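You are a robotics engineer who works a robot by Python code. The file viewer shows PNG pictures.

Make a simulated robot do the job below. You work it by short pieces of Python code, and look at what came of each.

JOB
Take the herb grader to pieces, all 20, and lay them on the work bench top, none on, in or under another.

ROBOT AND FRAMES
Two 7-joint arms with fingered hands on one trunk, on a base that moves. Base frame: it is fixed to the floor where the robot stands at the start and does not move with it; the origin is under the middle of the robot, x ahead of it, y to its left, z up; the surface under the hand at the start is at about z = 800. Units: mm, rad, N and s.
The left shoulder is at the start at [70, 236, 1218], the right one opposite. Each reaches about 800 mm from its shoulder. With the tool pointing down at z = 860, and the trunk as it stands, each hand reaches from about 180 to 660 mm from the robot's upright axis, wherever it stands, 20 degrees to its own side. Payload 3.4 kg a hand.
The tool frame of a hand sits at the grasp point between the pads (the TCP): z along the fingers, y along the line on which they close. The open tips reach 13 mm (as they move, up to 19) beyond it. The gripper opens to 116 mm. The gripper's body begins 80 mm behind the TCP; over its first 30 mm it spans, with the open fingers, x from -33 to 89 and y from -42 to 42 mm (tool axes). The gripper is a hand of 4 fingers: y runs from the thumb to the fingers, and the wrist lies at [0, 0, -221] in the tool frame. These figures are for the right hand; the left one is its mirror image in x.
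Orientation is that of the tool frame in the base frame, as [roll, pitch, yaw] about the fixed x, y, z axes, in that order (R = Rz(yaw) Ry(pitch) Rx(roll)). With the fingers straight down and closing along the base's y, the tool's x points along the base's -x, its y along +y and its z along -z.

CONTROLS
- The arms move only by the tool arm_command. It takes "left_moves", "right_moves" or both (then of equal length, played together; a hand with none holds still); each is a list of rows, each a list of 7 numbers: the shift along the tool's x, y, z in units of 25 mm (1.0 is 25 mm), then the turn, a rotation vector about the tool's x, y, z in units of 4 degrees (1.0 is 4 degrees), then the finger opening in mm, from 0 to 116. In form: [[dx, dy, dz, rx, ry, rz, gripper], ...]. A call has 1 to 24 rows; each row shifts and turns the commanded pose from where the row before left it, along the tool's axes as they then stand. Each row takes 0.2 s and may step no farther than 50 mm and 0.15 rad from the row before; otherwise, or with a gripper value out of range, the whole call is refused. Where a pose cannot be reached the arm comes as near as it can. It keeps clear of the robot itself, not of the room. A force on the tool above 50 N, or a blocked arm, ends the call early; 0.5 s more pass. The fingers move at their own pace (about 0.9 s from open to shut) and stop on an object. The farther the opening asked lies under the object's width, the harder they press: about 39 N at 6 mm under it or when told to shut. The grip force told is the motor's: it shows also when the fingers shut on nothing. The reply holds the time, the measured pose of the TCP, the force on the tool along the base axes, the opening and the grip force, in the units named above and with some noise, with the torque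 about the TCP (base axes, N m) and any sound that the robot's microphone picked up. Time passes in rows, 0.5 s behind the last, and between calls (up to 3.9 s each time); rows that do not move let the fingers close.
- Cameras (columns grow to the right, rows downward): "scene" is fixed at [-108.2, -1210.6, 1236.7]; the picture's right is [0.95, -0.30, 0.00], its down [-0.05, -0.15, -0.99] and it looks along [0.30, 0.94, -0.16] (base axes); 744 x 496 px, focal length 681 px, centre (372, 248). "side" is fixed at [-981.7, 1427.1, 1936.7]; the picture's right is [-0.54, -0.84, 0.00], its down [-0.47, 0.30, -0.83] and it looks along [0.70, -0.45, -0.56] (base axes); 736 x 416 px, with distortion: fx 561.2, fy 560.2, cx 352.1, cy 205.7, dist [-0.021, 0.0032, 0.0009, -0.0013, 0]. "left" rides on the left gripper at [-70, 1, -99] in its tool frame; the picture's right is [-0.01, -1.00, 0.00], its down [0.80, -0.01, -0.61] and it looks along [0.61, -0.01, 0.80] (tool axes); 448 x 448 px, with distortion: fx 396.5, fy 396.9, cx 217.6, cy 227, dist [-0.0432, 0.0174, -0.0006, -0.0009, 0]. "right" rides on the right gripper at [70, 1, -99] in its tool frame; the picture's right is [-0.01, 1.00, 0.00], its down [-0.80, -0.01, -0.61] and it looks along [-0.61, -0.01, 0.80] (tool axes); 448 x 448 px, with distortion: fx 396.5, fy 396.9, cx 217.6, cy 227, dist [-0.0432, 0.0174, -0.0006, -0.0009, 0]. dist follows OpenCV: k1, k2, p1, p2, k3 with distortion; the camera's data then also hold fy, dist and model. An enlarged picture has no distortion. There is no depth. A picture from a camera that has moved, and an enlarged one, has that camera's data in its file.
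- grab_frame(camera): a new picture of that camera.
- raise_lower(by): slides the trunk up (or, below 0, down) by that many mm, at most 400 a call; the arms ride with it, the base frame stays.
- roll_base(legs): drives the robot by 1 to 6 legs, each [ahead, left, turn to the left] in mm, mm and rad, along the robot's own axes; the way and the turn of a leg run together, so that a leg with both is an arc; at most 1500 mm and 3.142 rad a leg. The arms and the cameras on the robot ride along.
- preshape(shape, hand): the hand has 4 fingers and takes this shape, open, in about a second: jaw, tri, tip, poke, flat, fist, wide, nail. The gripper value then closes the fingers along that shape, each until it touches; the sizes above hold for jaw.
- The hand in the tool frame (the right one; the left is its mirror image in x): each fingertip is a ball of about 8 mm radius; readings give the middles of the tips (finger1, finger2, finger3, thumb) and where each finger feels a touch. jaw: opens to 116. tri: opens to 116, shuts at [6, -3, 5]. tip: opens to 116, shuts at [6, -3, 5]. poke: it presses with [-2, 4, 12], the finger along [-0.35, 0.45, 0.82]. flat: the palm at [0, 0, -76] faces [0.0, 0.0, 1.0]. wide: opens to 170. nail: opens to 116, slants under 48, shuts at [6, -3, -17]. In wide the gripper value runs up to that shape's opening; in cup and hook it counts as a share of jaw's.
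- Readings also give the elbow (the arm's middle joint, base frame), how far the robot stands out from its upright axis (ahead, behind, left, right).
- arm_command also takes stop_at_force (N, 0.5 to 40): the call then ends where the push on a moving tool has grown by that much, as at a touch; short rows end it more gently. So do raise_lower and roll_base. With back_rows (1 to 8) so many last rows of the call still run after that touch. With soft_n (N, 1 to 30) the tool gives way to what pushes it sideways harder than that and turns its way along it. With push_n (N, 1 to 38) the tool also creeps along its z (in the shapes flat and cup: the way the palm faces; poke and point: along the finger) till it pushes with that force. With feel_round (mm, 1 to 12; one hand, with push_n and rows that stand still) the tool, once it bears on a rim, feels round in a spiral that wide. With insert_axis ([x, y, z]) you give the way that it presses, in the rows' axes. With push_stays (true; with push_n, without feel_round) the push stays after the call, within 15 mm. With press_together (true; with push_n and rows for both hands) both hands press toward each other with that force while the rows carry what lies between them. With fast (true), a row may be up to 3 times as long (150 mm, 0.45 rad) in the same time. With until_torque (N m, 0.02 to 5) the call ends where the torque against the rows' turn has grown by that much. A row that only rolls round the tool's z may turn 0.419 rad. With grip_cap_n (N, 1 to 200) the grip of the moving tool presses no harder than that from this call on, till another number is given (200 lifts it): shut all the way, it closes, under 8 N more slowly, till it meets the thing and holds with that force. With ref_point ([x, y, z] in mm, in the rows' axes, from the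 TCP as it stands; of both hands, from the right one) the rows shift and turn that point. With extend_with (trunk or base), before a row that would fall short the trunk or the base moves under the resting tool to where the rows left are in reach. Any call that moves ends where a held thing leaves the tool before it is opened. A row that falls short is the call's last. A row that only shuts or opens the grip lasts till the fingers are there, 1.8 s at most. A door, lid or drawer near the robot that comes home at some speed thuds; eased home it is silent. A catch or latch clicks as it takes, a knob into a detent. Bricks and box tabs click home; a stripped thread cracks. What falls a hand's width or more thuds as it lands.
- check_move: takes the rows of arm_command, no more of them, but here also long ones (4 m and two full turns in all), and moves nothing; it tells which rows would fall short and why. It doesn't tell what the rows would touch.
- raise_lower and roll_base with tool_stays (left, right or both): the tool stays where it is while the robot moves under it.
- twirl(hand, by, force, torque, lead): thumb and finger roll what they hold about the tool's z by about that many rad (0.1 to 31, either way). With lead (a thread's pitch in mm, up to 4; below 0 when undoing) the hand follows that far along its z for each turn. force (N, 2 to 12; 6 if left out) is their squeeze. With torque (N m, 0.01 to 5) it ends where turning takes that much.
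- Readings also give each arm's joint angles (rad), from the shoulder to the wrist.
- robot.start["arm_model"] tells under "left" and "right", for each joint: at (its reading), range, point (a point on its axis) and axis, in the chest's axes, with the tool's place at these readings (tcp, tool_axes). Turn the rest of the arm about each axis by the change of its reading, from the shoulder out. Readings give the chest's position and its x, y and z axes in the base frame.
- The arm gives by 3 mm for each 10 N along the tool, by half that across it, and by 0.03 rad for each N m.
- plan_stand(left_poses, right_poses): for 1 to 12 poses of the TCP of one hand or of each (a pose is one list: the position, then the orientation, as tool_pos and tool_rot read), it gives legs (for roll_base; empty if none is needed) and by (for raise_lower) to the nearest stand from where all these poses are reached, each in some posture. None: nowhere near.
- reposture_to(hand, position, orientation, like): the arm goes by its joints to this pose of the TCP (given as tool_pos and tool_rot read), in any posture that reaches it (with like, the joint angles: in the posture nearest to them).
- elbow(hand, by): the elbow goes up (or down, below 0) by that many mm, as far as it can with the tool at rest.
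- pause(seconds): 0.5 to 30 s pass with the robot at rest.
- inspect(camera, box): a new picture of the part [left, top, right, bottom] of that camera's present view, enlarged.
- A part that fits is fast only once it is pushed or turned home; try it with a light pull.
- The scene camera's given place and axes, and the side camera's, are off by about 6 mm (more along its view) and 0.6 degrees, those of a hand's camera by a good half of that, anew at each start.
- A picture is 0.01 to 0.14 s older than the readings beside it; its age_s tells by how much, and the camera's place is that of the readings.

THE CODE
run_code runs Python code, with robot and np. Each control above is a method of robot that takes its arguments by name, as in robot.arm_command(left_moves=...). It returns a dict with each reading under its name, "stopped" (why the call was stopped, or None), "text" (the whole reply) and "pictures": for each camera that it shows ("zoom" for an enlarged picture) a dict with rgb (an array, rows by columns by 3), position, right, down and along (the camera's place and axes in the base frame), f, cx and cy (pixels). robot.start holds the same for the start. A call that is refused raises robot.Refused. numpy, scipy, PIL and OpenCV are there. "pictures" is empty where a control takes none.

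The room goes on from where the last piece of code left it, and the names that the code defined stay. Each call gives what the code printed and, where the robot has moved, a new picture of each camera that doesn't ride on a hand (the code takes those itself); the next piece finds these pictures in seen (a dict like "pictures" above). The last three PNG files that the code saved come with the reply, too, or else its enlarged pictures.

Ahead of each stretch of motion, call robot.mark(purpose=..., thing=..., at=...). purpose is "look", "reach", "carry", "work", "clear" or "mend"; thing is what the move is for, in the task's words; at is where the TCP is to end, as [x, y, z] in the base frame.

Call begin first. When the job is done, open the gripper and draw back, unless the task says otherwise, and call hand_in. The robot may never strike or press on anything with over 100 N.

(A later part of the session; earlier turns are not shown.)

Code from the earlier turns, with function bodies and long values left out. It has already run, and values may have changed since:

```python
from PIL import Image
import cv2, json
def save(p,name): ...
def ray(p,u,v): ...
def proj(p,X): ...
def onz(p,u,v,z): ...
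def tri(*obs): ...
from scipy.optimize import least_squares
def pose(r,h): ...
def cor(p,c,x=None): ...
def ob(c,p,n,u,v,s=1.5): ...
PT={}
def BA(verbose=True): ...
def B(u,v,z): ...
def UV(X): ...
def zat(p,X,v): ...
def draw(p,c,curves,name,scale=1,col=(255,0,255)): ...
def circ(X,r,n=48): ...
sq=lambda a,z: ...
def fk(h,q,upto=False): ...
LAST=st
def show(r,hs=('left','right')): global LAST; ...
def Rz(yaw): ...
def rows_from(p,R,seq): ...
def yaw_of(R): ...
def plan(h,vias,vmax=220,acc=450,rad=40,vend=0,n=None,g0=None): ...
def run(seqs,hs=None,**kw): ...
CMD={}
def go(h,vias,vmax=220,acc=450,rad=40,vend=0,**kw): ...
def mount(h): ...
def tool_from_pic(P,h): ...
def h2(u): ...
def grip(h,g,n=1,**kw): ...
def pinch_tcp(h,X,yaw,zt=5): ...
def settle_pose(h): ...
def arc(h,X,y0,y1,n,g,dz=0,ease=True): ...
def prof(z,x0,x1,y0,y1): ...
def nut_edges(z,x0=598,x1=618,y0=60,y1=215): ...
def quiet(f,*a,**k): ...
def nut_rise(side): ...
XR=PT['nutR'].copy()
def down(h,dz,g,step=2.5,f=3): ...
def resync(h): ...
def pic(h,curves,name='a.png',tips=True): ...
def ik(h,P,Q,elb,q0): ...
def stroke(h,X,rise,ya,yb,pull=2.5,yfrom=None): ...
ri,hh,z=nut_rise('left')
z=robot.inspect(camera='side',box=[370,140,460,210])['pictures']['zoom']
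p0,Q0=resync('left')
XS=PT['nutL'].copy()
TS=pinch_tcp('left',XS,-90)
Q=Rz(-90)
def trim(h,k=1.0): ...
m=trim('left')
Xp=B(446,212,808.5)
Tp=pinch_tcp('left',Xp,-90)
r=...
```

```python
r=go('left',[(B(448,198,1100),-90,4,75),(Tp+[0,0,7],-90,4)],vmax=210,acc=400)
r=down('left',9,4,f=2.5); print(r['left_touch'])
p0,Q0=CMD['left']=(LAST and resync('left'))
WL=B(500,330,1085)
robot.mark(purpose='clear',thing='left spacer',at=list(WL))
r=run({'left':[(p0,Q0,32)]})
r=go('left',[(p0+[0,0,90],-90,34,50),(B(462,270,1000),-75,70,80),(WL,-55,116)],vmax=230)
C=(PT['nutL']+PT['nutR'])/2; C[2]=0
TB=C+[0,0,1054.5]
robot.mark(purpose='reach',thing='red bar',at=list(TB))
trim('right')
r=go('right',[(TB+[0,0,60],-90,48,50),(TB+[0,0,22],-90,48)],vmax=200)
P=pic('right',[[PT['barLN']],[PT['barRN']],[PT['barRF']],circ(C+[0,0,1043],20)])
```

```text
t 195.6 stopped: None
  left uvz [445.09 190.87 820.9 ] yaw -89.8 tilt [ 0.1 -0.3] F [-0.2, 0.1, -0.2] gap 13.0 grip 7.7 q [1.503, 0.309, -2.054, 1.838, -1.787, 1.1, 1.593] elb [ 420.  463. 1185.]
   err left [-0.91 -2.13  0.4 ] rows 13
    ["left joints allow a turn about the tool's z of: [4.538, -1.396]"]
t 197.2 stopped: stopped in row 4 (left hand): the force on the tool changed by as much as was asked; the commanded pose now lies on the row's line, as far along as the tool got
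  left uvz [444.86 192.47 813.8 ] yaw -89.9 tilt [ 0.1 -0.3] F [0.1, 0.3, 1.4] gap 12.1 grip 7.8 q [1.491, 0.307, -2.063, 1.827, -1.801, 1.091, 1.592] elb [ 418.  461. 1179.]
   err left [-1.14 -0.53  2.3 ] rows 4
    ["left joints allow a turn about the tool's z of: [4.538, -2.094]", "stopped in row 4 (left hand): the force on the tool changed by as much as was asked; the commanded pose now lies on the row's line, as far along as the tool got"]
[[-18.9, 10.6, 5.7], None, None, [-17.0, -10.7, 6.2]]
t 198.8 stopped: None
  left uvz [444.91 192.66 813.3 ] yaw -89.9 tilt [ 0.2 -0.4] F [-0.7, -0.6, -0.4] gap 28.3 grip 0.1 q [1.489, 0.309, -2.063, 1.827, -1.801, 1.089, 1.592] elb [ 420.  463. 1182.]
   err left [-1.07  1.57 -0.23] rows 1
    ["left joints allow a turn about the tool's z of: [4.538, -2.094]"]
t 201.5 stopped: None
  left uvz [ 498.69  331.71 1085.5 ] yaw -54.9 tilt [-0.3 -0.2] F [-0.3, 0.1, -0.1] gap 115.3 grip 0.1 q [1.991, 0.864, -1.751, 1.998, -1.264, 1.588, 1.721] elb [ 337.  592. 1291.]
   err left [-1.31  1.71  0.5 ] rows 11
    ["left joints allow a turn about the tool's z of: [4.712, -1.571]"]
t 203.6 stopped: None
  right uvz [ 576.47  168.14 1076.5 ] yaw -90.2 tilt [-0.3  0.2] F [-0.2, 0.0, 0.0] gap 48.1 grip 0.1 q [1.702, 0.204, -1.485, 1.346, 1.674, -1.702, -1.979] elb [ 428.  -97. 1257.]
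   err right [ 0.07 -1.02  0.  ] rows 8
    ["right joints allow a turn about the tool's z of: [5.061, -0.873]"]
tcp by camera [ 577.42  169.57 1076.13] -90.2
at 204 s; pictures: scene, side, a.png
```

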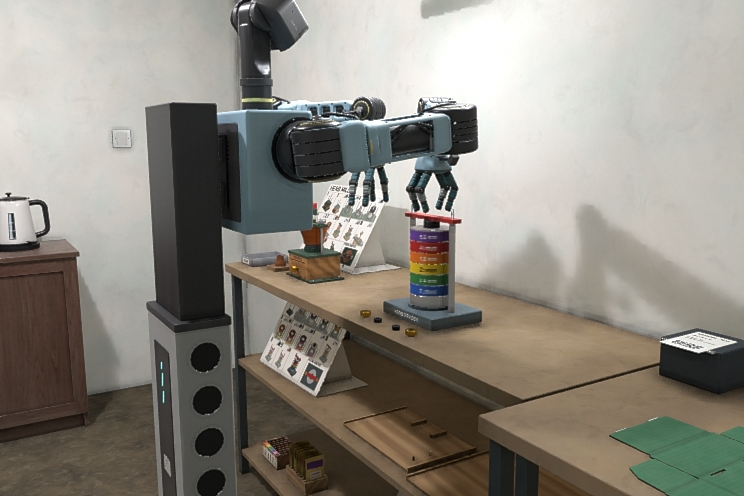

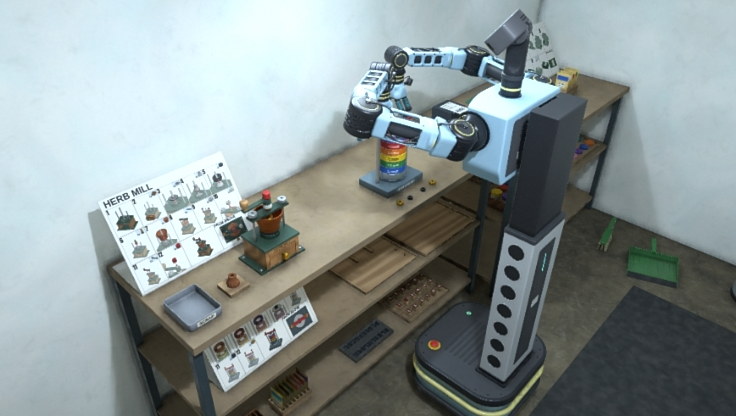

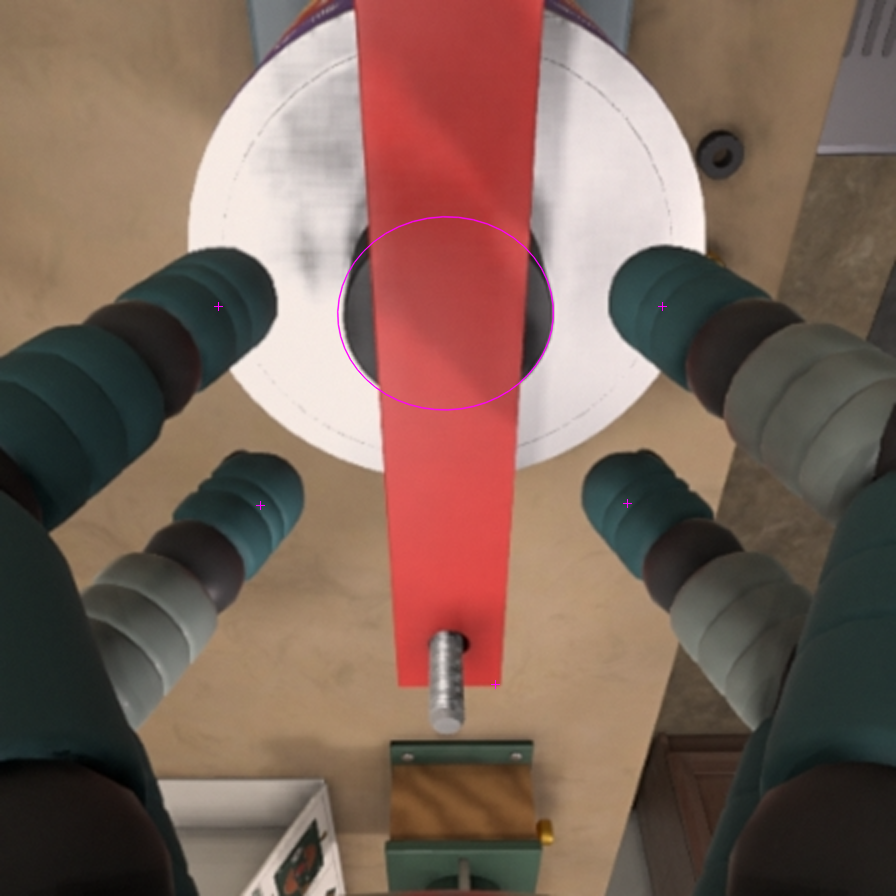

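```python
Q=Rz(-90); TB=B(576.0,169.2,1054.8)
r=run({'right':[(TB+[0,0,13],Q,42),(TB+[0,0,4],Q,42),(TB,Q,42),(TB,Q,42),(TB,Q,14),(TB,Q,14)]},grip_cap_n=12)
print(r['right_touch'],r['right_fingertips'],r['right_moment'])
Tp=B(452,-205,813.5)
if sum(t is not None for t in r['right_touch'])>=3:
    robot.mark(purpose='carry',thing='red bar',at=list(Tp))
    r=run({'right':[(TB+[0,0,d],Q,14) for d in (4,9,14,19,24,29,34,39,44,48)]},stop_at_force=8)
    print(r['right_touch'],r['right_fingertips'],r['right_moment'])
P=pic('right',[])
z=robot.inspect(camera='scene',box=[395,180,475,240])['pictures']['zoom']; save(z,'b.png')
```

```text
t 206.4 stopped: None
  right uvz [ 576.98  168.12 1056.7 ] yaw -90.2 tilt [-0.3  0.2] F [-0.5, 0.7, 0.4] gap 24.5 grip 11.5 q [1.663, 0.213, -1.503, 1.365, 1.646, -1.67, -1.974] elb [ 429. -100. 1244.]
   err right [ 0.98 -1.08  1.9 ] rows 6
    ["right joints allow a turn about the tool's z of: [5.061, -0.873]"]
[[19.2, 12.5, 3.8], [-18.8, 12.8, 4.0], [-18.9, -12.6, 4.3], [17.8, -12.9, 3.8]] [[19.5, 19.0, 4.0], [-18.6, 18.7, 4.0], [-19.1, -17.5, 3.9], [18.0, -18.3, 4.0]] [0.0, 0.04, 0.03]
t 208.8 stopped: None
  right uvz [ 577.13  168.29 1103.5 ] yaw -90.2 tilt [-0.3  0.2] F [0.4, 0.4, -1.2] gap 24.5 grip 11.8 q [1.758, 0.19, -1.473, 1.307, 1.719, -1.74, -1.993] elb [ 424.  -92. 1268.]
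   err right [ 1.13 -0.91  0.7 ] rows 10
    ["right joints allow a turn about the tool's z of: [5.061, -0.873]"]
[[18.8, 12.9, 4.9], [-19.4, 12.6, 3.6], [-18.4, -12.7, 3.8], [18.4, -12.8, 4.0]] [[19.5, 19.0, 4.0], [-18.6, 18.7, 4.0], [-19.1, -17.5, 3.9], [18.0, -18.3, 4.0]] [0.01, 0.01, 0.04]
tcp by camera [ 578.77  168.72 1104.96] -90.3
at 209 s; pictures: scene, side, a.png, b.png
```

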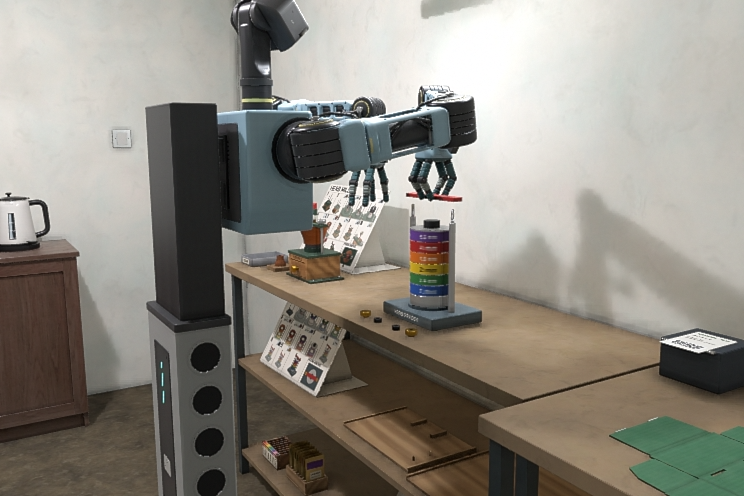

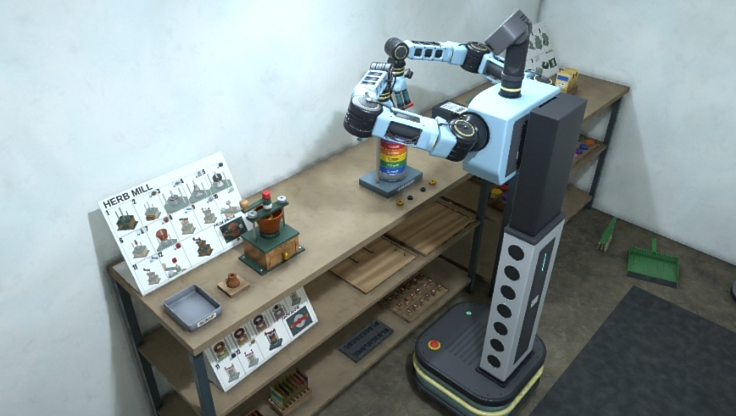

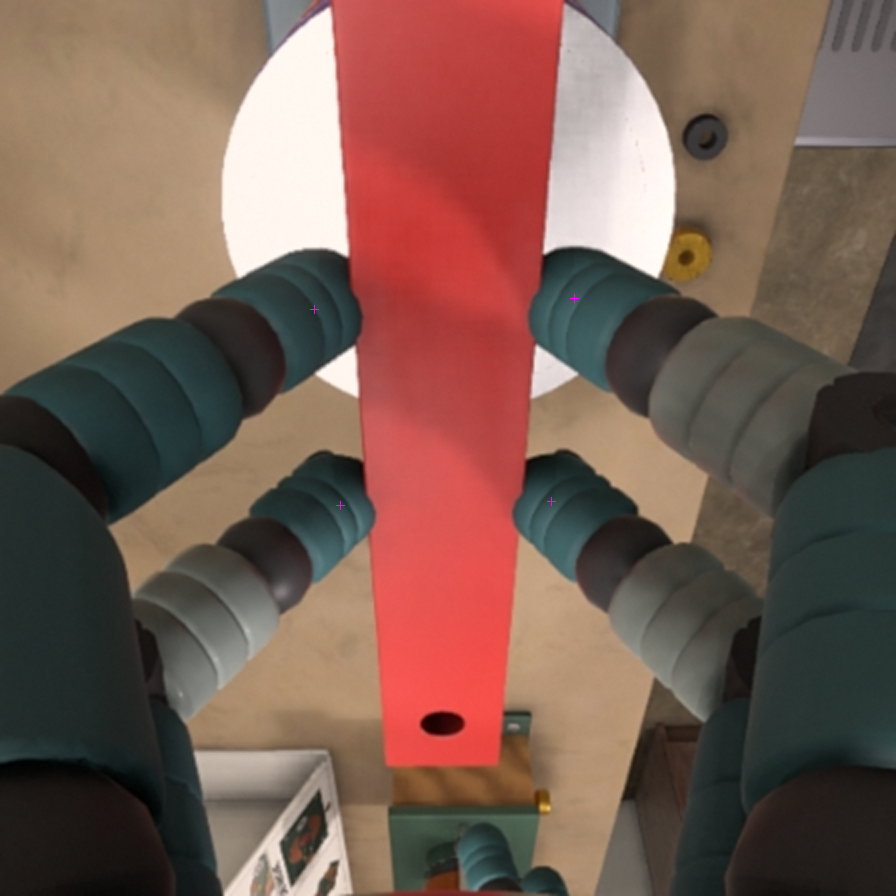

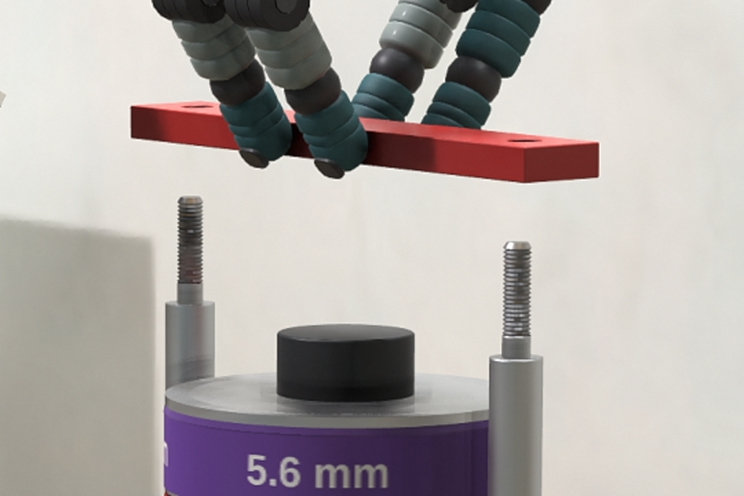

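```python
r=go('right',[(B(505,20,1100),-90,14,90),(Tp+[0,0,70],-90,14,50),(Tp+[0,0,7],-90,14)],vmax=230,acc=400)
r=down('right',10,14,f=2.5); print(r['right_touch'])
p0,Q0=resync('right')
robot.mark(purpose='clear',thing='red bar',at=list(p0+[0,0,70]))
r=run({'right':[(p0,Q0,44),(p0+[0,0,10],Q0,44),(p0+[0,0,35],Q0,50),(p0+[0,0,60],Q0,60),(p0+[0,0,70],Q0,70)]})
TK=C+[0,0,1039.5]
robot.mark(purpose='reach',thing='lid',at=list(TK))
trim('left')
r=go('left',[(B(545,262,1125),-55,80,40),(TK+[0,0,85],-55,56,40),(TK+[0,0,28],-55,54)],vmax=200)
P=pic('left',[circ(C+[0,0,1043],20),circ(C+[0,0,1024.5],52.5)])
```

```text
t 213.2 stopped: None
  right uvz [ 450.56 -204.53  818.9 ] yaw -90.3 tilt [-0.3  0.3] F [0.4, 0.3, -1.4] gap 24.5 grip 12.2 q [1.15, 1.429, -1.7, 1.974, 1.286, -1.096, -2.517] elb [ 217. -343. 1189.]
   err right [-1.44  0.47 -1.6 ] rows 16
    ["right joints allow a turn about the tool's z of: [5.411, -0.349]"]
t 214.6 stopped: stopped in row 4 (right hand): the force on the tool changed by as much as was asked; the commanded pose now lies on the row's line, as far along as the tool got
  right uvz [ 451.48 -203.31  813.3 ] yaw -90.3 tilt [-0.3  0.3] F [-0.4, -0.9, -0.9] gap 24.0 grip 12.2 q [1.138, 1.417, -1.703, 1.958, 1.278, -1.082, -2.515] elb [ 220. -338. 1185.]
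   err right [-0.52  1.69  2.8 ] rows 4
    ["right joints allow a turn about the tool's z of: [5.411, -0.349]", "stopped in row 4 (right hand): the force on the tool changed by as much as was asked; the commanded pose now lies on the row's line, as far along as the tool got"]
[[18.9, 12.4, 4.9], [-18.4, 13.1, 4.0], [-18.5, -13.1, 4.1], [18.7, -13.5, 3.7]]
t 216.9 stopped: None
  right uvz [ 450.24 -202.9   883.8 ] yaw -90.3 tilt [-0.3  0.3] F [0.0, -0.2, 0.1] gap 70.1 grip 0.0 q [1.225, 1.527, -1.593, 2.091, 1.375, -1.258, -2.539] elb [ 195. -346. 1204.]
   err right [-0.96 -0.09 -0.3 ] rows 5
    ["right joints allow a turn about the tool's z of: [5.411, -0.349]"]
t 219.9 stopped: None
  left uvz [ 574.    168.96 1067.8 ] yaw -54.9 tilt [-0.2 -0.1] F [0.6, 0.1, -0.1] gap 54.1 grip 0.1 q [1.873, 0.215, -1.744, 1.374, -1.26, 1.525, 1.735] elb [ 415.  433. 1292.]
   err left [-2.41 -0.2   0.3 ] rows 9
    ["left joints allow a turn about the tool's z of: [4.712, -1.571]"]
tcp by camera [ 575.72  168.96 1067.82] -55.0
at 220 s; pictures: scene, side, a.png
```

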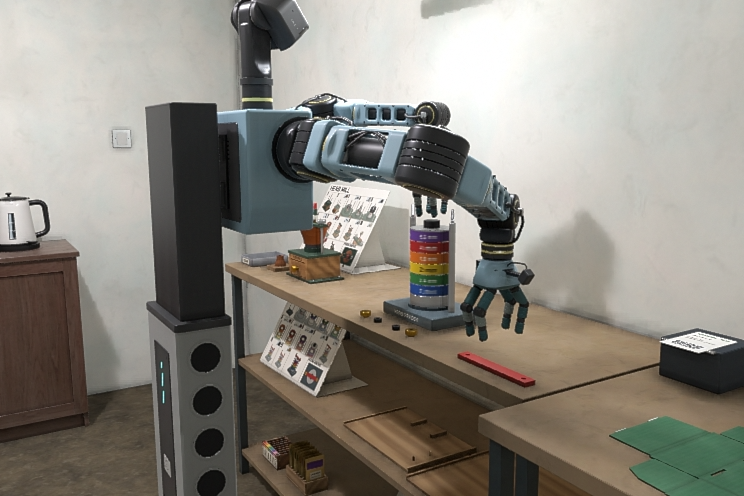

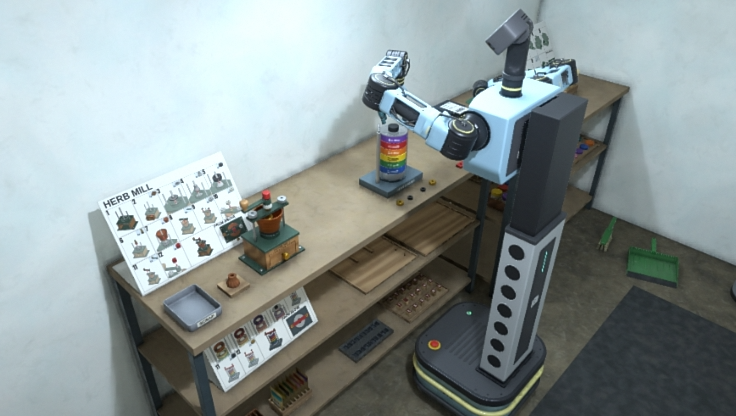

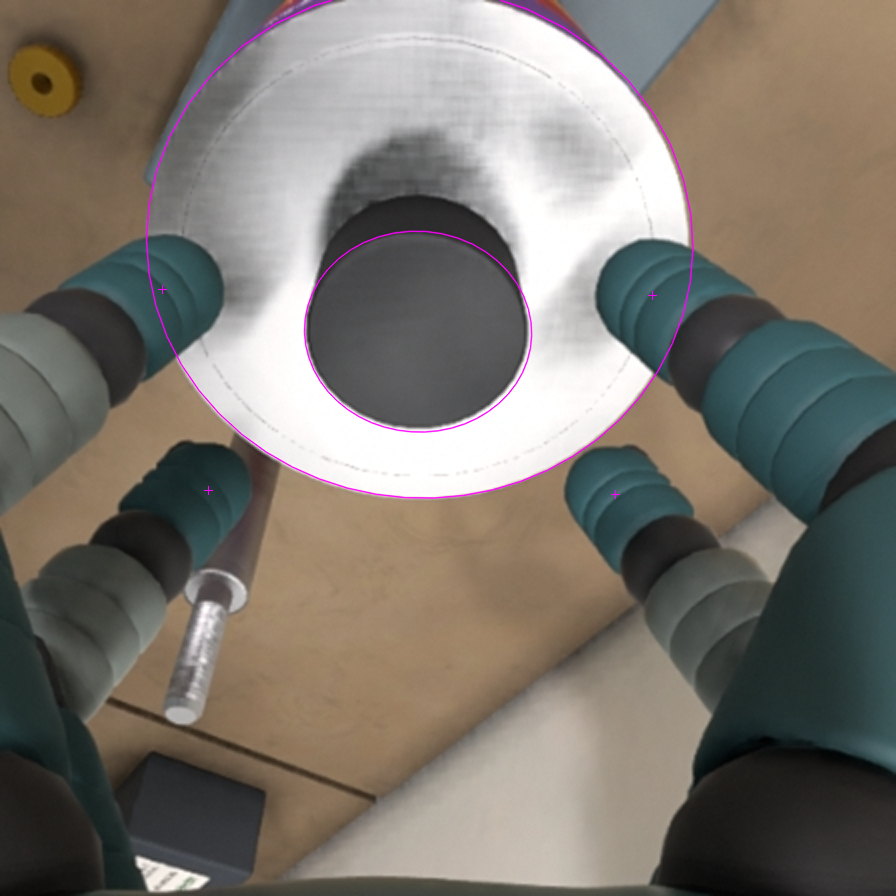

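```python
Q=Rz(-55); TK=C+[0,0,1040]
CMD['left']=(CMD['left'][0]+B(-1,0,0),CMD['left'][1])
r=run({'left':[(TK+[0,0,17],Q,44),(TK+[0,0,6],Q,42),(TK,Q,42),(TK,Q,42),(TK,Q,10),(TK,Q,10)]},grip_cap_n=11)
print(r['left_touch'],r['left_fingertips'],r['left_moment'])
Tp=B(620,560,824)
if sum(t is not None for t in r['left_touch'])>=3:
    robot.mark(purpose='carry',thing='lid',at=list(Tp))
    r=run({'left':[(TK+[0,0,d],Q,10) for d in (4,9,14,19,24)]},stop_at_force=10)
    print(r['left_touch'],r['left_fingertips'],r['left_moment'])
P=pic('left',[])
z=robot.inspect(camera='scene',box=[395,190,475,250])['pictures']['zoom']; save(z,'b.png')
```

```text
t 222.1 stopped: None
  left uvz [ 576.32  170.44 1039.2 ] yaw -54.9 tilt [-0.2 -0.1] F [-0.1, -0.2, 0.9] gap 18.4 grip 10.9 q [1.829, 0.22, -1.773, 1.395, -1.293, 1.475, 1.744] elb [ 417.  435. 1284.]
   err left [-0.08  1.28 -0.8 ] rows 6
    ["left joints allow a turn about the tool's z of: [4.712, -1.571]"]
[[-14.9, 12.7, 3.9], [14.9, 13.2, 3.0], [15.1, -13.3, 4.4], [-16.0, -11.5, 4.2]] [[-18.9, 15.7, 3.5], [18.7, 17.1, 4.1], [17.7, -17.8, 4.0], [-20.2, -14.3, 3.7]] [0.02, -0.03, -0.01]
t 223.6 stopped: None
  left uvz [ 576.17  171.1  1062.4 ] yaw -54.9 tilt [-0.2 -0.1] F [-0.1, 0.3, -0.7] gap 18.4 grip 11.0 q [1.864, 0.218, -1.745, 1.375, -1.267, 1.522, 1.731] elb [ 414.  431. 1292.]
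   err left [-0.23  1.94 -1.6 ] rows 5
    ["left joints allow a turn about the tool's z of: [4.712, -1.571]"]
[[-14.4, 12.5, 3.6], [14.2, 13.2, 3.8], [15.3, -12.3, 3.9], [-16.5, -11.0, 3.7]] [[-18.9, 15.7, 3.5], [18.7, 17.1, 4.1], [17.7, -17.8, 4.0], [-19.1, -15.0, 4.1]] [0.03, -0.01, -0.01]
tcp by camera [ 576.35  170.55 1063.15] -55.0
at 224 s; pictures: scene, side, a.png, b.png
```

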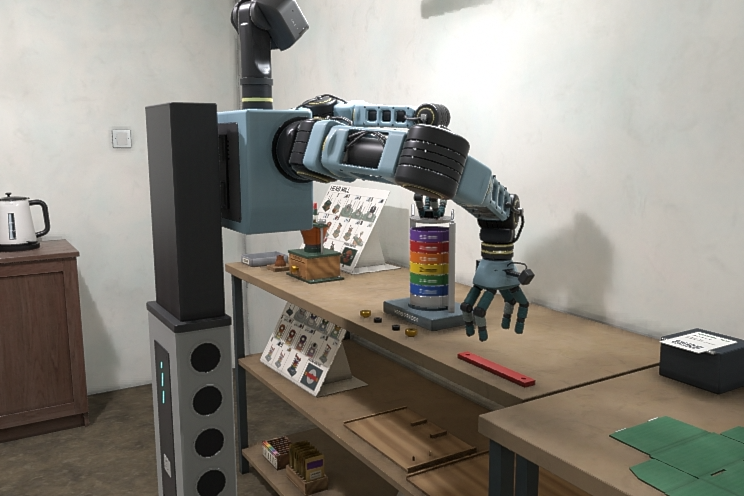

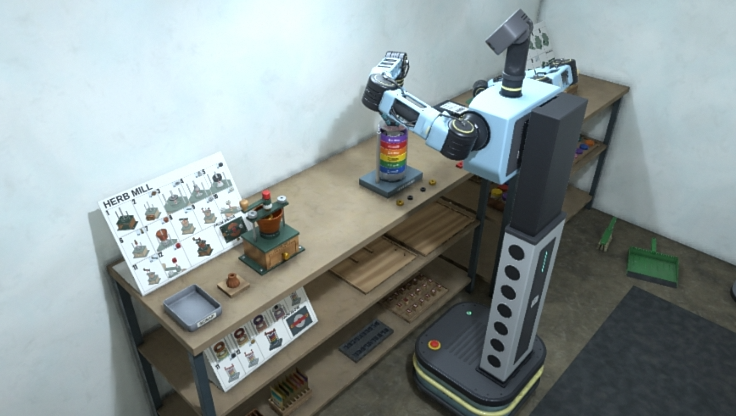

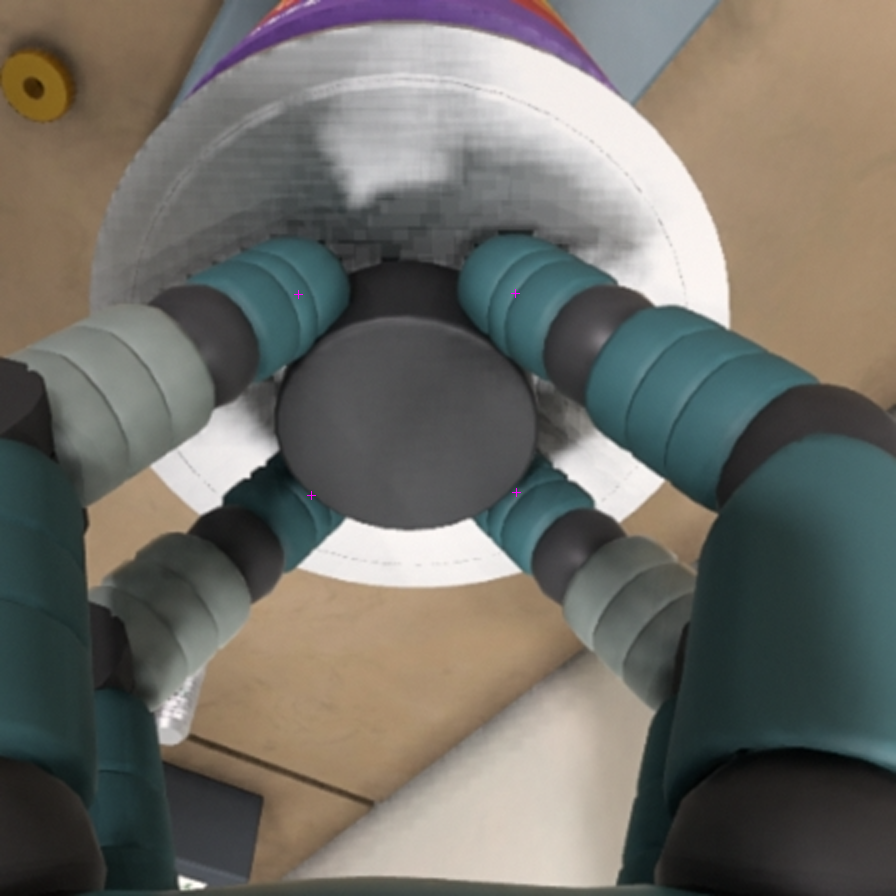

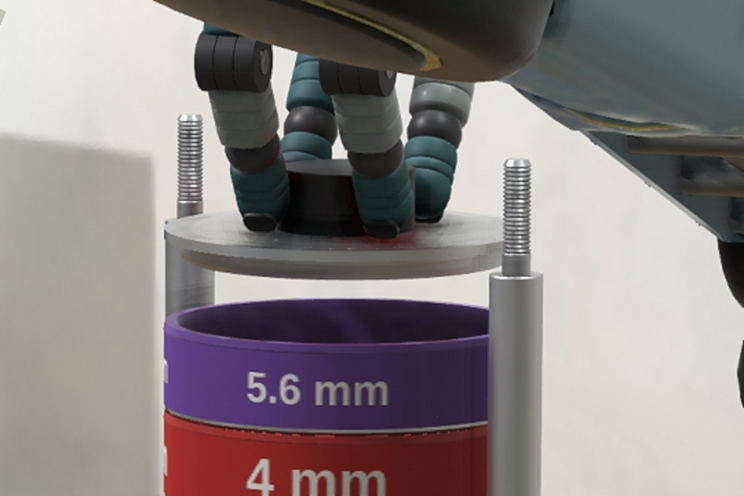

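```python
Tp=B(620,555,821)
r=go('left',[(C+[0,0,1128],-55,10,35),(B(592,370,1128),-55,10,90),(Tp+[0,0,80],-55,10,60),(Tp+[0,0,8],-55,10)],vmax=230,acc=400)
r=down('left',11,10,f=2.5); print(r['left_touch'])
z=robot.inspect(camera='side',box=[260,160,380,250])['pictures']['zoom']; save(z,'b.png')
P=pic('left',[])
```

```text
t 228.4 stopped: None
  left uvz [620.37 555.33 829.3 ] yaw -54.9 tilt [-0.2 -0.1] F [0.2, 0.1, -1.8] gap 18.3 grip 10.9 q [1.435, 0.871, -1.936, 1.129, -1.442, 1.112, 0.852] elb [ 347.  594. 1182.]
   err left [0.37 0.33 0.3 ] rows 17
    ["left joints allow a turn about the tool's z of: [3.84, -2.094]"]
t 230.0 stopped: stopped in row 5 (left hand): the force on the tool changed by as much as was asked; the commanded pose now lies on the row's line, as far along as the tool got
  left uvz [619.55 556.15 823.  ] yaw -54.9 tilt [-0.2 -0.1] F [0.1, 0.1, -0.4] gap 18.4 grip 10.7 q [1.421, 0.866, -1.936, 1.124, -1.443, 1.098, 0.852] elb [ 347.  593. 1183.]
   err left [-0.45  1.15  5.  ] rows 5
    ["left joints allow a turn about the tool's z of: [3.84, -2.094]", "stopped in row 5 (left hand): the force on the tool changed by as much as was asked; the commanded pose now lies on the row's line, as far along as the tool got"]
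[[-15.3, 11.8, 4.2], [15.9, 12.8, 3.8], [14.8, -12.4, 3.6], [-15.6, -12.5, 4.1]]
tcp by camera [620.91 554.01 823.65] -55.0
at 230 s; pictures: scene, side, b.png, a.png
```

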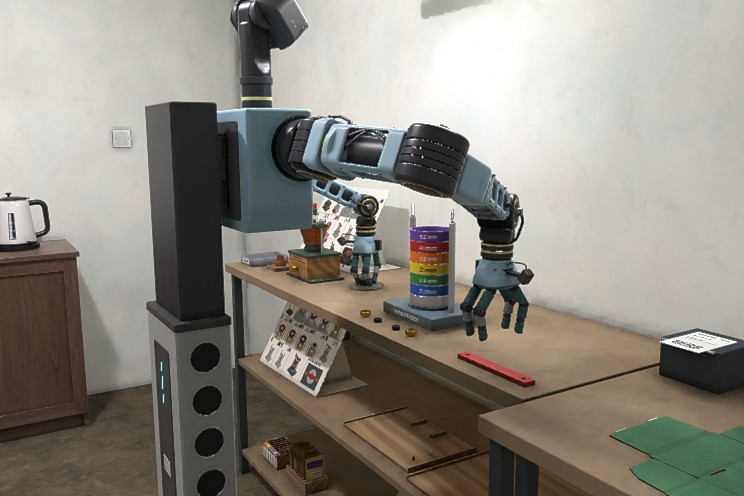

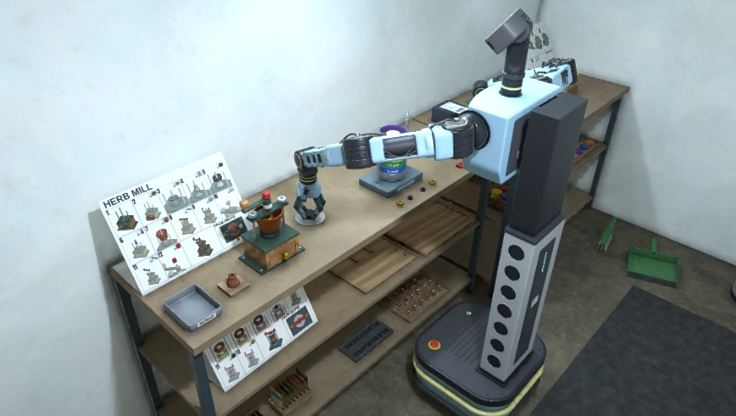

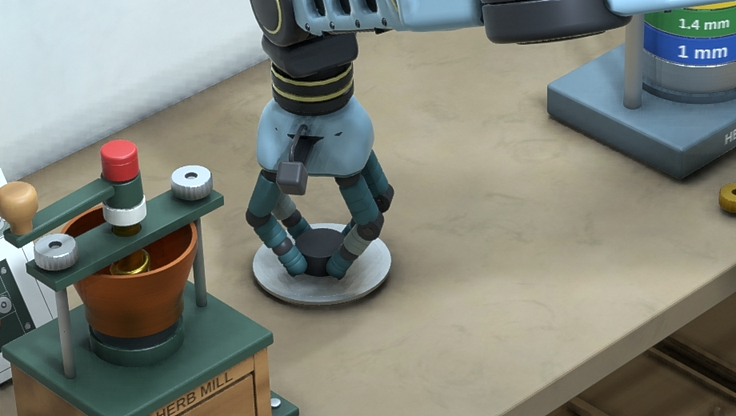

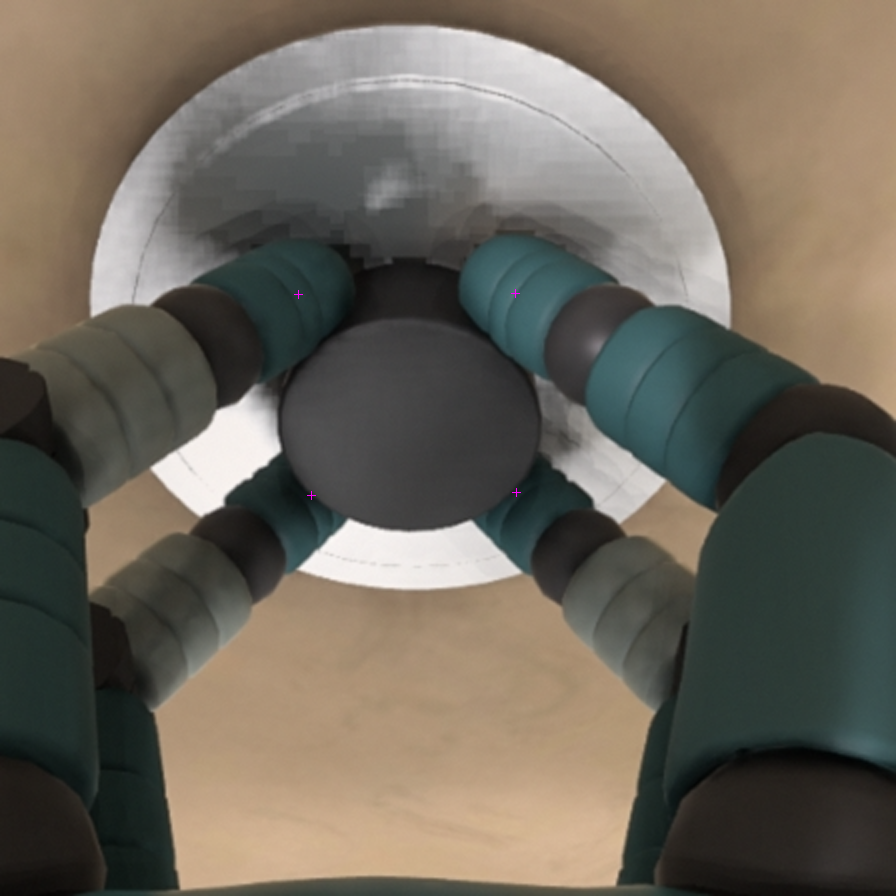

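```python
p0,Q0=resync('left')
robot.mark(purpose='clear',thing='lid',at=list(p0+[0,0,70]))
r=run({'left':[(p0,Q0,44),(p0+[0,0,10],Q0,44),(p0+[0,0,35],Q0,50),(p0+[0,0,60],Q0,60),(p0+[0,0,70],Q0,70)]})
YAW={'right':-125,'left':-55}
robot.mark(purpose='reach',thing='5.6 mm sieve',at=list(C+[0,0,1015]))
trim('right')
r=go('right',[(B(505,-20,1112),-112,105,120),(C+[0,0,1112],-125,116,40),(C+[0,0,1060],-125,116)],vmax=230)
P1=pic('right',[circ(C+[0,0,1021.5],52.5),[C+[0,0,1021.5]]])
z=robot.inspect(camera='side',box=[365,105,425,150])['pictures']['zoom']; save(z,'b.png')
```

```text
t 232.3 stopped: None
  left uvz [619.13 556.57 891.3 ] yaw -54.9 tilt [-0.1 -0.1] F [0.5, -0.3, -0.3] gap 68.5 grip 0.0 q [1.562, 0.958, -1.904, 1.262, -1.468, 1.244, 0.895] elb [ 332.  609. 1209.]
   err left [-1.32  1.84 -2.14] rows 5
    ["left joints allow a turn about the tool's z of: [3.84, -2.094]"]
t 236.6 stopped: None
  right uvz [ 576.56  170.59 1057.8 ] yaw -125.0 tilt [-0.  0.] F [-0.1, 0.5, -0.2] gap 115.9 grip 0.1 q [1.625, 0.202, -1.459, 1.36, 1.595, -1.7, -1.363] elb [ 429.  -97. 1241.]
   err right [ 0.16  1.43 -2.2 ] rows 15
    ["right joints allow a turn about the tool's z of: [4.363, -1.571]"]
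tcp by camera [ 578.31  172.21 1058.69] -124.9
at 237 s; pictures: scene, side, a.png, b.png
```

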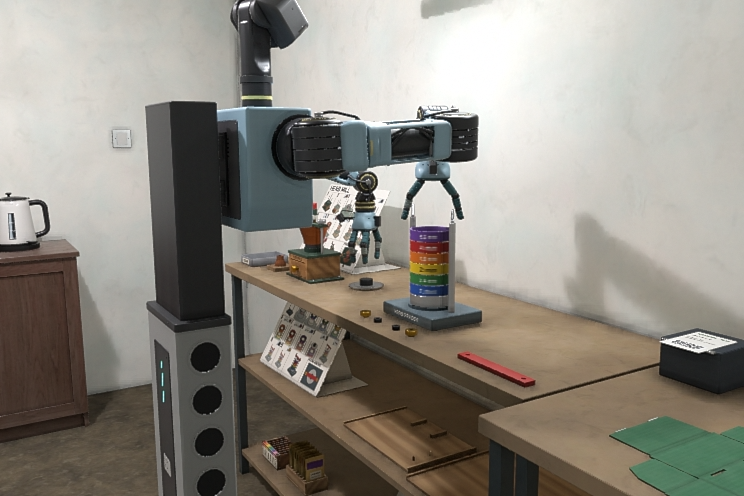

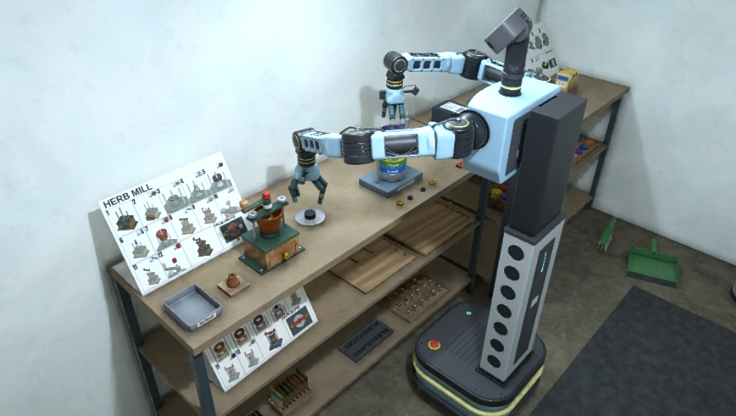

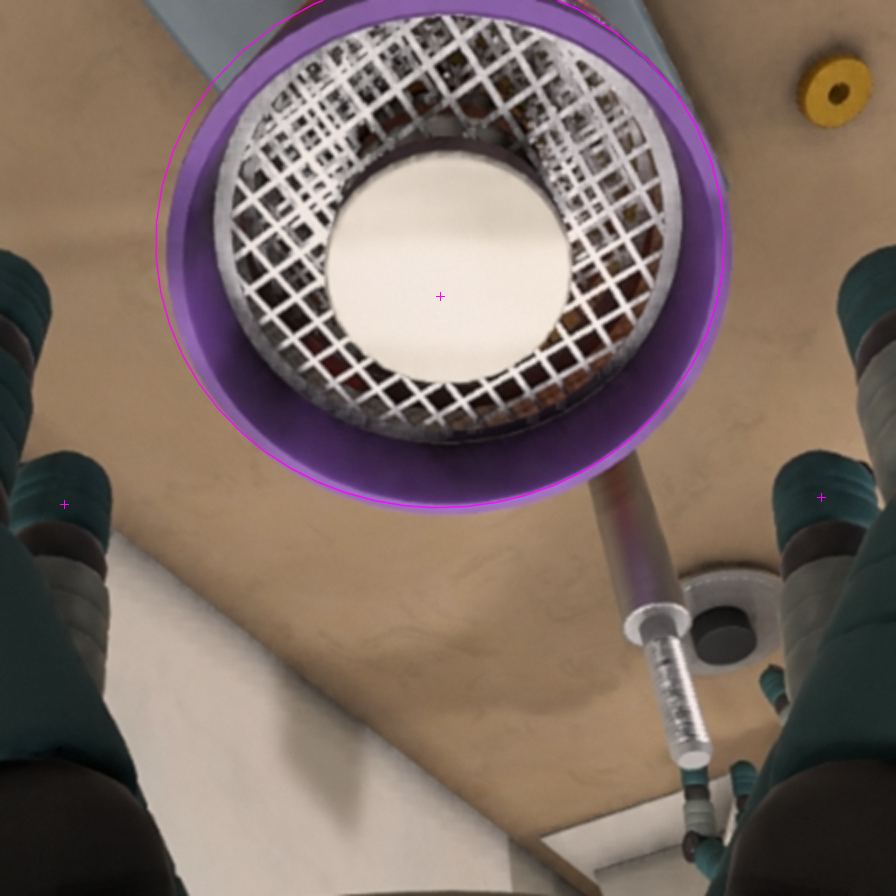

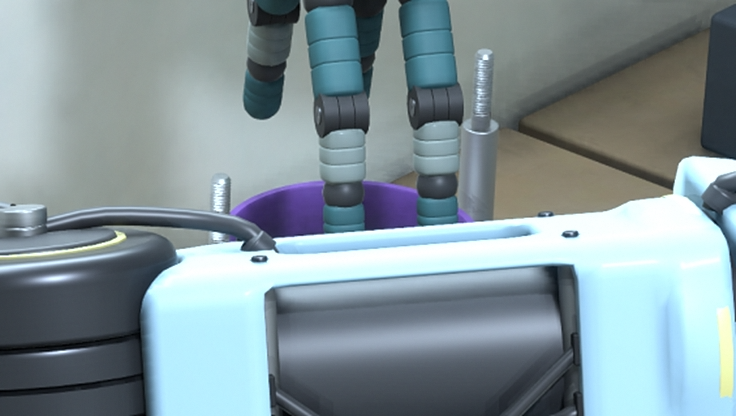

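```python
def bbox(q,X,r):
    uv=(proj(q,circ(X,r,200))+.5)*2-.5; return np.r_[uv.min(0),uv.max(0)]
q=cor(P1,'right')
f=least_squares(lambda x:(bbox(q,[x[0],x[1],1021.5],x[2])-[167,0,732,514])[[0,2,3]],[*C[:2],52]).x; print('rim',UV([f[0],f[1],0]),f[2]); Cr=f[:2]
f=least_squares(lambda x:(bbox(q,[x[0],x[1],1021.5],x[2])-[182,0,717,503])[[0,2,3]],[*C[:2],52]).x; print('rim in',UV([f[0],f[1],0]),f[2])
f=least_squares(lambda x:(bbox(q,[Cr[0],Cr[1],x[0]],x[1])-[214,14,682,443]),[1000,49]); print('floor',f.x,f.fun)
f=least_squares(lambda x:(bbox(q,[Cr[0],Cr[1],x[0]],x[1])-[326,152,571,383]),[1010,25]); print('puck if centred',f.x,f.fun)
zp=robot.inspect(camera='right',box=[140,40,310,210])['pictures']['zoom']; Image.fromarray(cv2.resize(zp['rgb'],None,fx=2,fy=2,interpolation=cv2.INTER_CUBIC)).save('a.png')
```

```text
rim [576.07 171.84   0.  ] 52.57441044183113
rim in [575.77 171.41   0.  ] 49.76688362934527
floor [1003.3    47.28] [ 4.09 -3.45 -3.54  4.8 ]
puck if centred [1009.14   24.79] [-0.68  0.71  0.76 -0.85]
at 237 s; pictures: a.png
```

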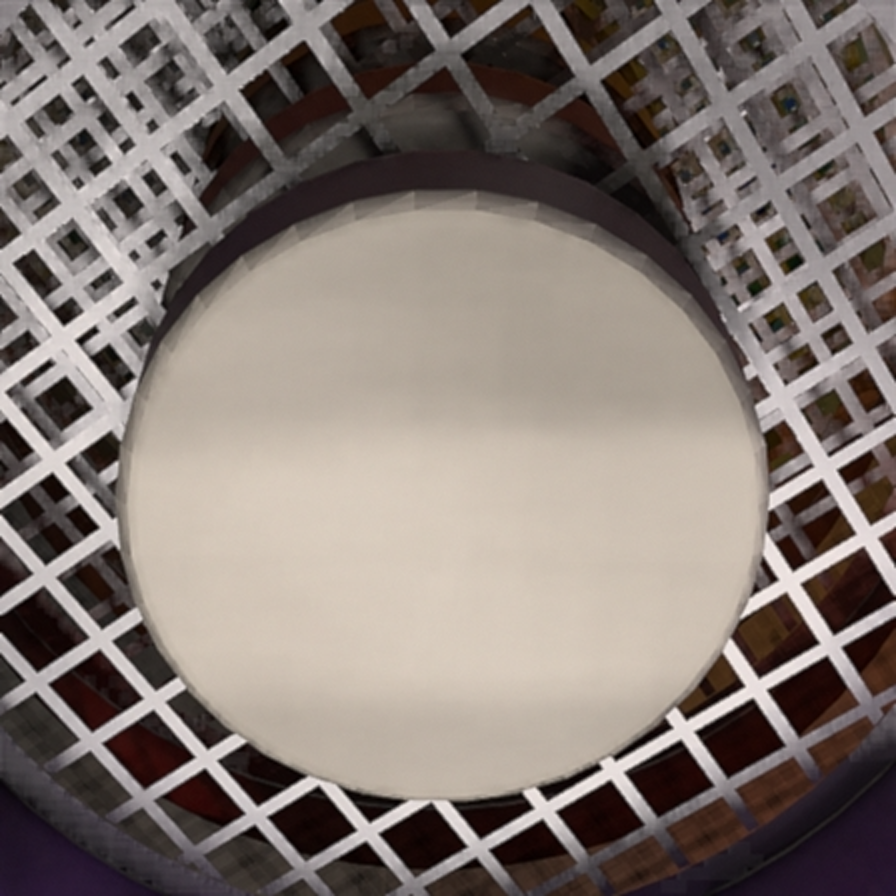

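```python
TOP=[1021.7-26.05*i for i in range(7)]
h='right'; Q=Rz(YAW[h])
CMD[h]=(CMD[h][0]+B(1.8,1.2,-1.6),CMD[h][1])
T=C+[0,0,TOP[0]-7]
r=run({h:[(T+[0,0,34],Q,116),(T+[0,0,18],Q,116),(T+[0,0,6],Q,116),(T,Q,116),(T,Q,116),(T,Q,84),(T,Q,84)]},grip_cap_n=12)
print(r[h+'_touch'],r[h+'_fingertips'],r[h+'_moment'])
Tp=B(625,-258,823)
if sum(t is not None for t in r[h+'_touch'])>=3:
    robot.mark(purpose='carry',thing='5.6 mm sieve',at=list(Tp))
    r=run({h:[(T+[0,0,d],Q,84) for d in (4,9,14,19,24)]},stop_at_force=10)
    print(r[h+'_touch'],r[h+'_fingertips'],r[h+'_moment'])
P=pic(h,[])
z=robot.inspect(camera='scene',box=[390,195,475,260])['pictures']['zoom']; save(z,'b.png')
```

```text
t 239.1 stopped: None
  right uvz [ 575.46  167.36 1014.5 ] yaw -125.0 tilt [-0.  0.] F [0.8, -0.1, 0.7] gap 92.0 grip 11.9 q [1.553, 0.227, -1.51, 1.4, 1.543, -1.621, -1.354] elb [ 430. -105. 1224.]
   err right [-0.95 -1.8  -0.2 ] rows 7
    ["right joints allow a turn about the tool's z of: [4.363, -1.571]"]
[[16.8, 48.1, 0.7], [-17.9, 49.3, 0.0], [-17.5, -47.4, 0.8], [18.0, -46.7, 2.1]] [[19.3, 53.2, 4.9], [-18.8, 55.4, 4.8], [-19.5, -53.7, 5.1], [18.9, -53.1, 5.6]] [-0.01, 0.05, -0.03]
t 240.6 stopped: None
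  right uvz [ 575.19  167.94 1039.4 ] yaw -125.0 tilt [-0.  0.] F [-0.6, 0.1, -0.2] gap 92.0 grip 12.5 q [1.587, 0.225, -1.478, 1.398, 1.567, -1.665, -1.351] elb [ 429. -105. 1230.]
   err right [-1.22 -1.22  0.7 ] rows 5
    ["right joints allow a turn about the tool's z of: [4.363, -1.571]"]
[[17.5, 48.8, 1.6], [-18.6, 48.7, -0.1], [-17.3, -48.1, 1.2], [18.7, -46.9, 1.7]] [[19.3, 53.2, 4.9], [-18.8, 55.4, 4.8], [-19.5, -53.7, 5.1], [18.9, -53.1, 5.6]] [-0.03, 0.06, 0.03]
tcp by camera [ 574.51  167.99 1038.85] -124.9
at 241 s; pictures: scene, side, a.png, b.png
```

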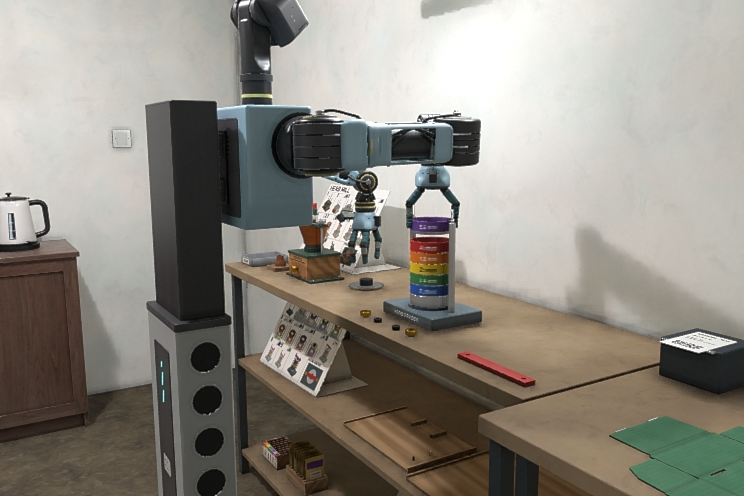

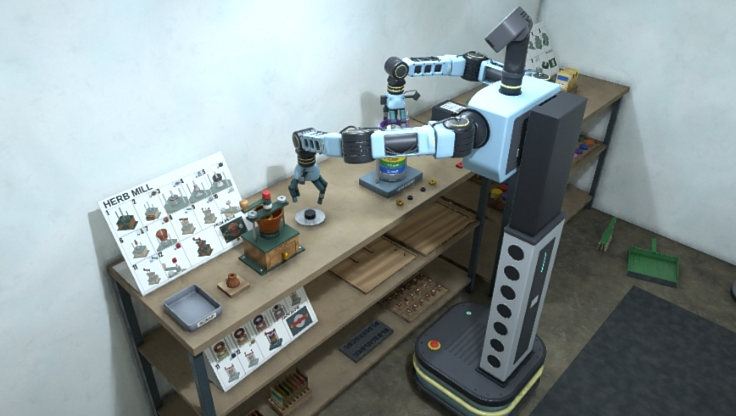

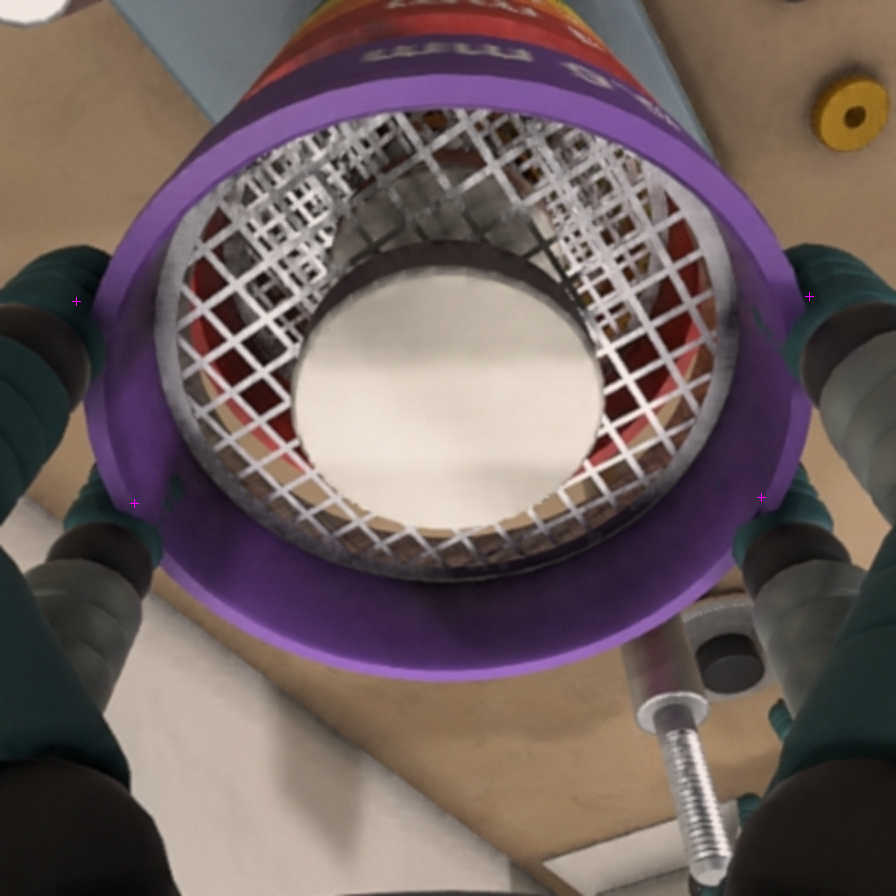

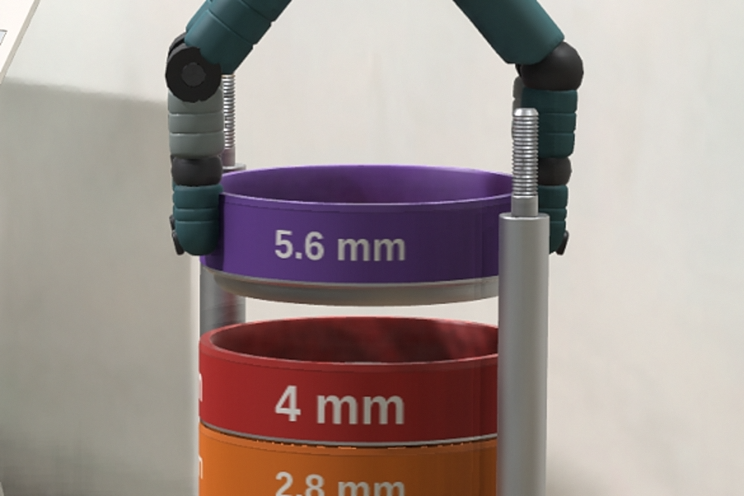

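```python
Tp=B(622,-252,823.5)
r=go(h,[(C+[0,0,1126],-125,84,35),(B(590,-40,1126),-125,84,90),(Tp+[0,0,80],-125,84,60),(Tp+[0,0,8],-125,84)],vmax=230,acc=400)
r=down(h,12,84,f=2.5); print(r[h+'_touch'],r[h+'_fingertips'])
z=robot.inspect(camera='scene',box=[520,290,640,390])['pictures']['zoom']; save(z,'b.png')
P=pic(h,[])
```

```text
t 245.4 stopped: None
  right uvz [ 618.44 -254.21  832.5 ] yaw -125.0 tilt [-0.1  0.1] F [0.4, 0.7, -1.6] gap 91.8 grip 11.8 q [1.204, 0.946, -1.531, 1.103, 1.494, -1.243, -2.36] elb [ 330. -272. 1156.]
   err right [-3.56 -2.21  1.  ] rows 18
    ["right joints allow a turn about the tool's z of: [5.236, -0.524]"]
t 247.0 stopped: stopped in row 5 (right hand): the force on the tool changed by as much as was asked; the commanded pose now lies on the row's line, as far along as the tool got
  right uvz [ 619.94 -253.97  824.8 ] yaw -125.0 tilt [-0.  0.] F [0.7, -0.5, -0.5] gap 91.6 grip 11.9 q [1.19, 0.934, -1.529, 1.087, 1.491, -1.227, -2.363] elb [ 332. -270. 1149.]
   err right [-2.06 -1.97  5.3 ] rows 5
    ["right joints allow a turn about the tool's z of: [5.411, -0.524]", "stopped in row 5 (right hand): the force on the tool changed by as much as was asked; the commanded pose now lies on the row's line, as far along as the tool got"]
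[[17.0, 49.0, 1.4], [-17.0, 49.4, -0.3], [-16.8, -48.7, 2.0], [18.6, -46.7, 2.1]] [[19.3, 53.2, 4.9], [-19.0, 54.1, 4.7], [-19.5, -53.7, 5.1], [18.9, -53.1, 5.6]]
tcp by camera [ 619.69 -253.77  824.48] -124.9
at 247 s; pictures: scene, side, b.png, a.png
```

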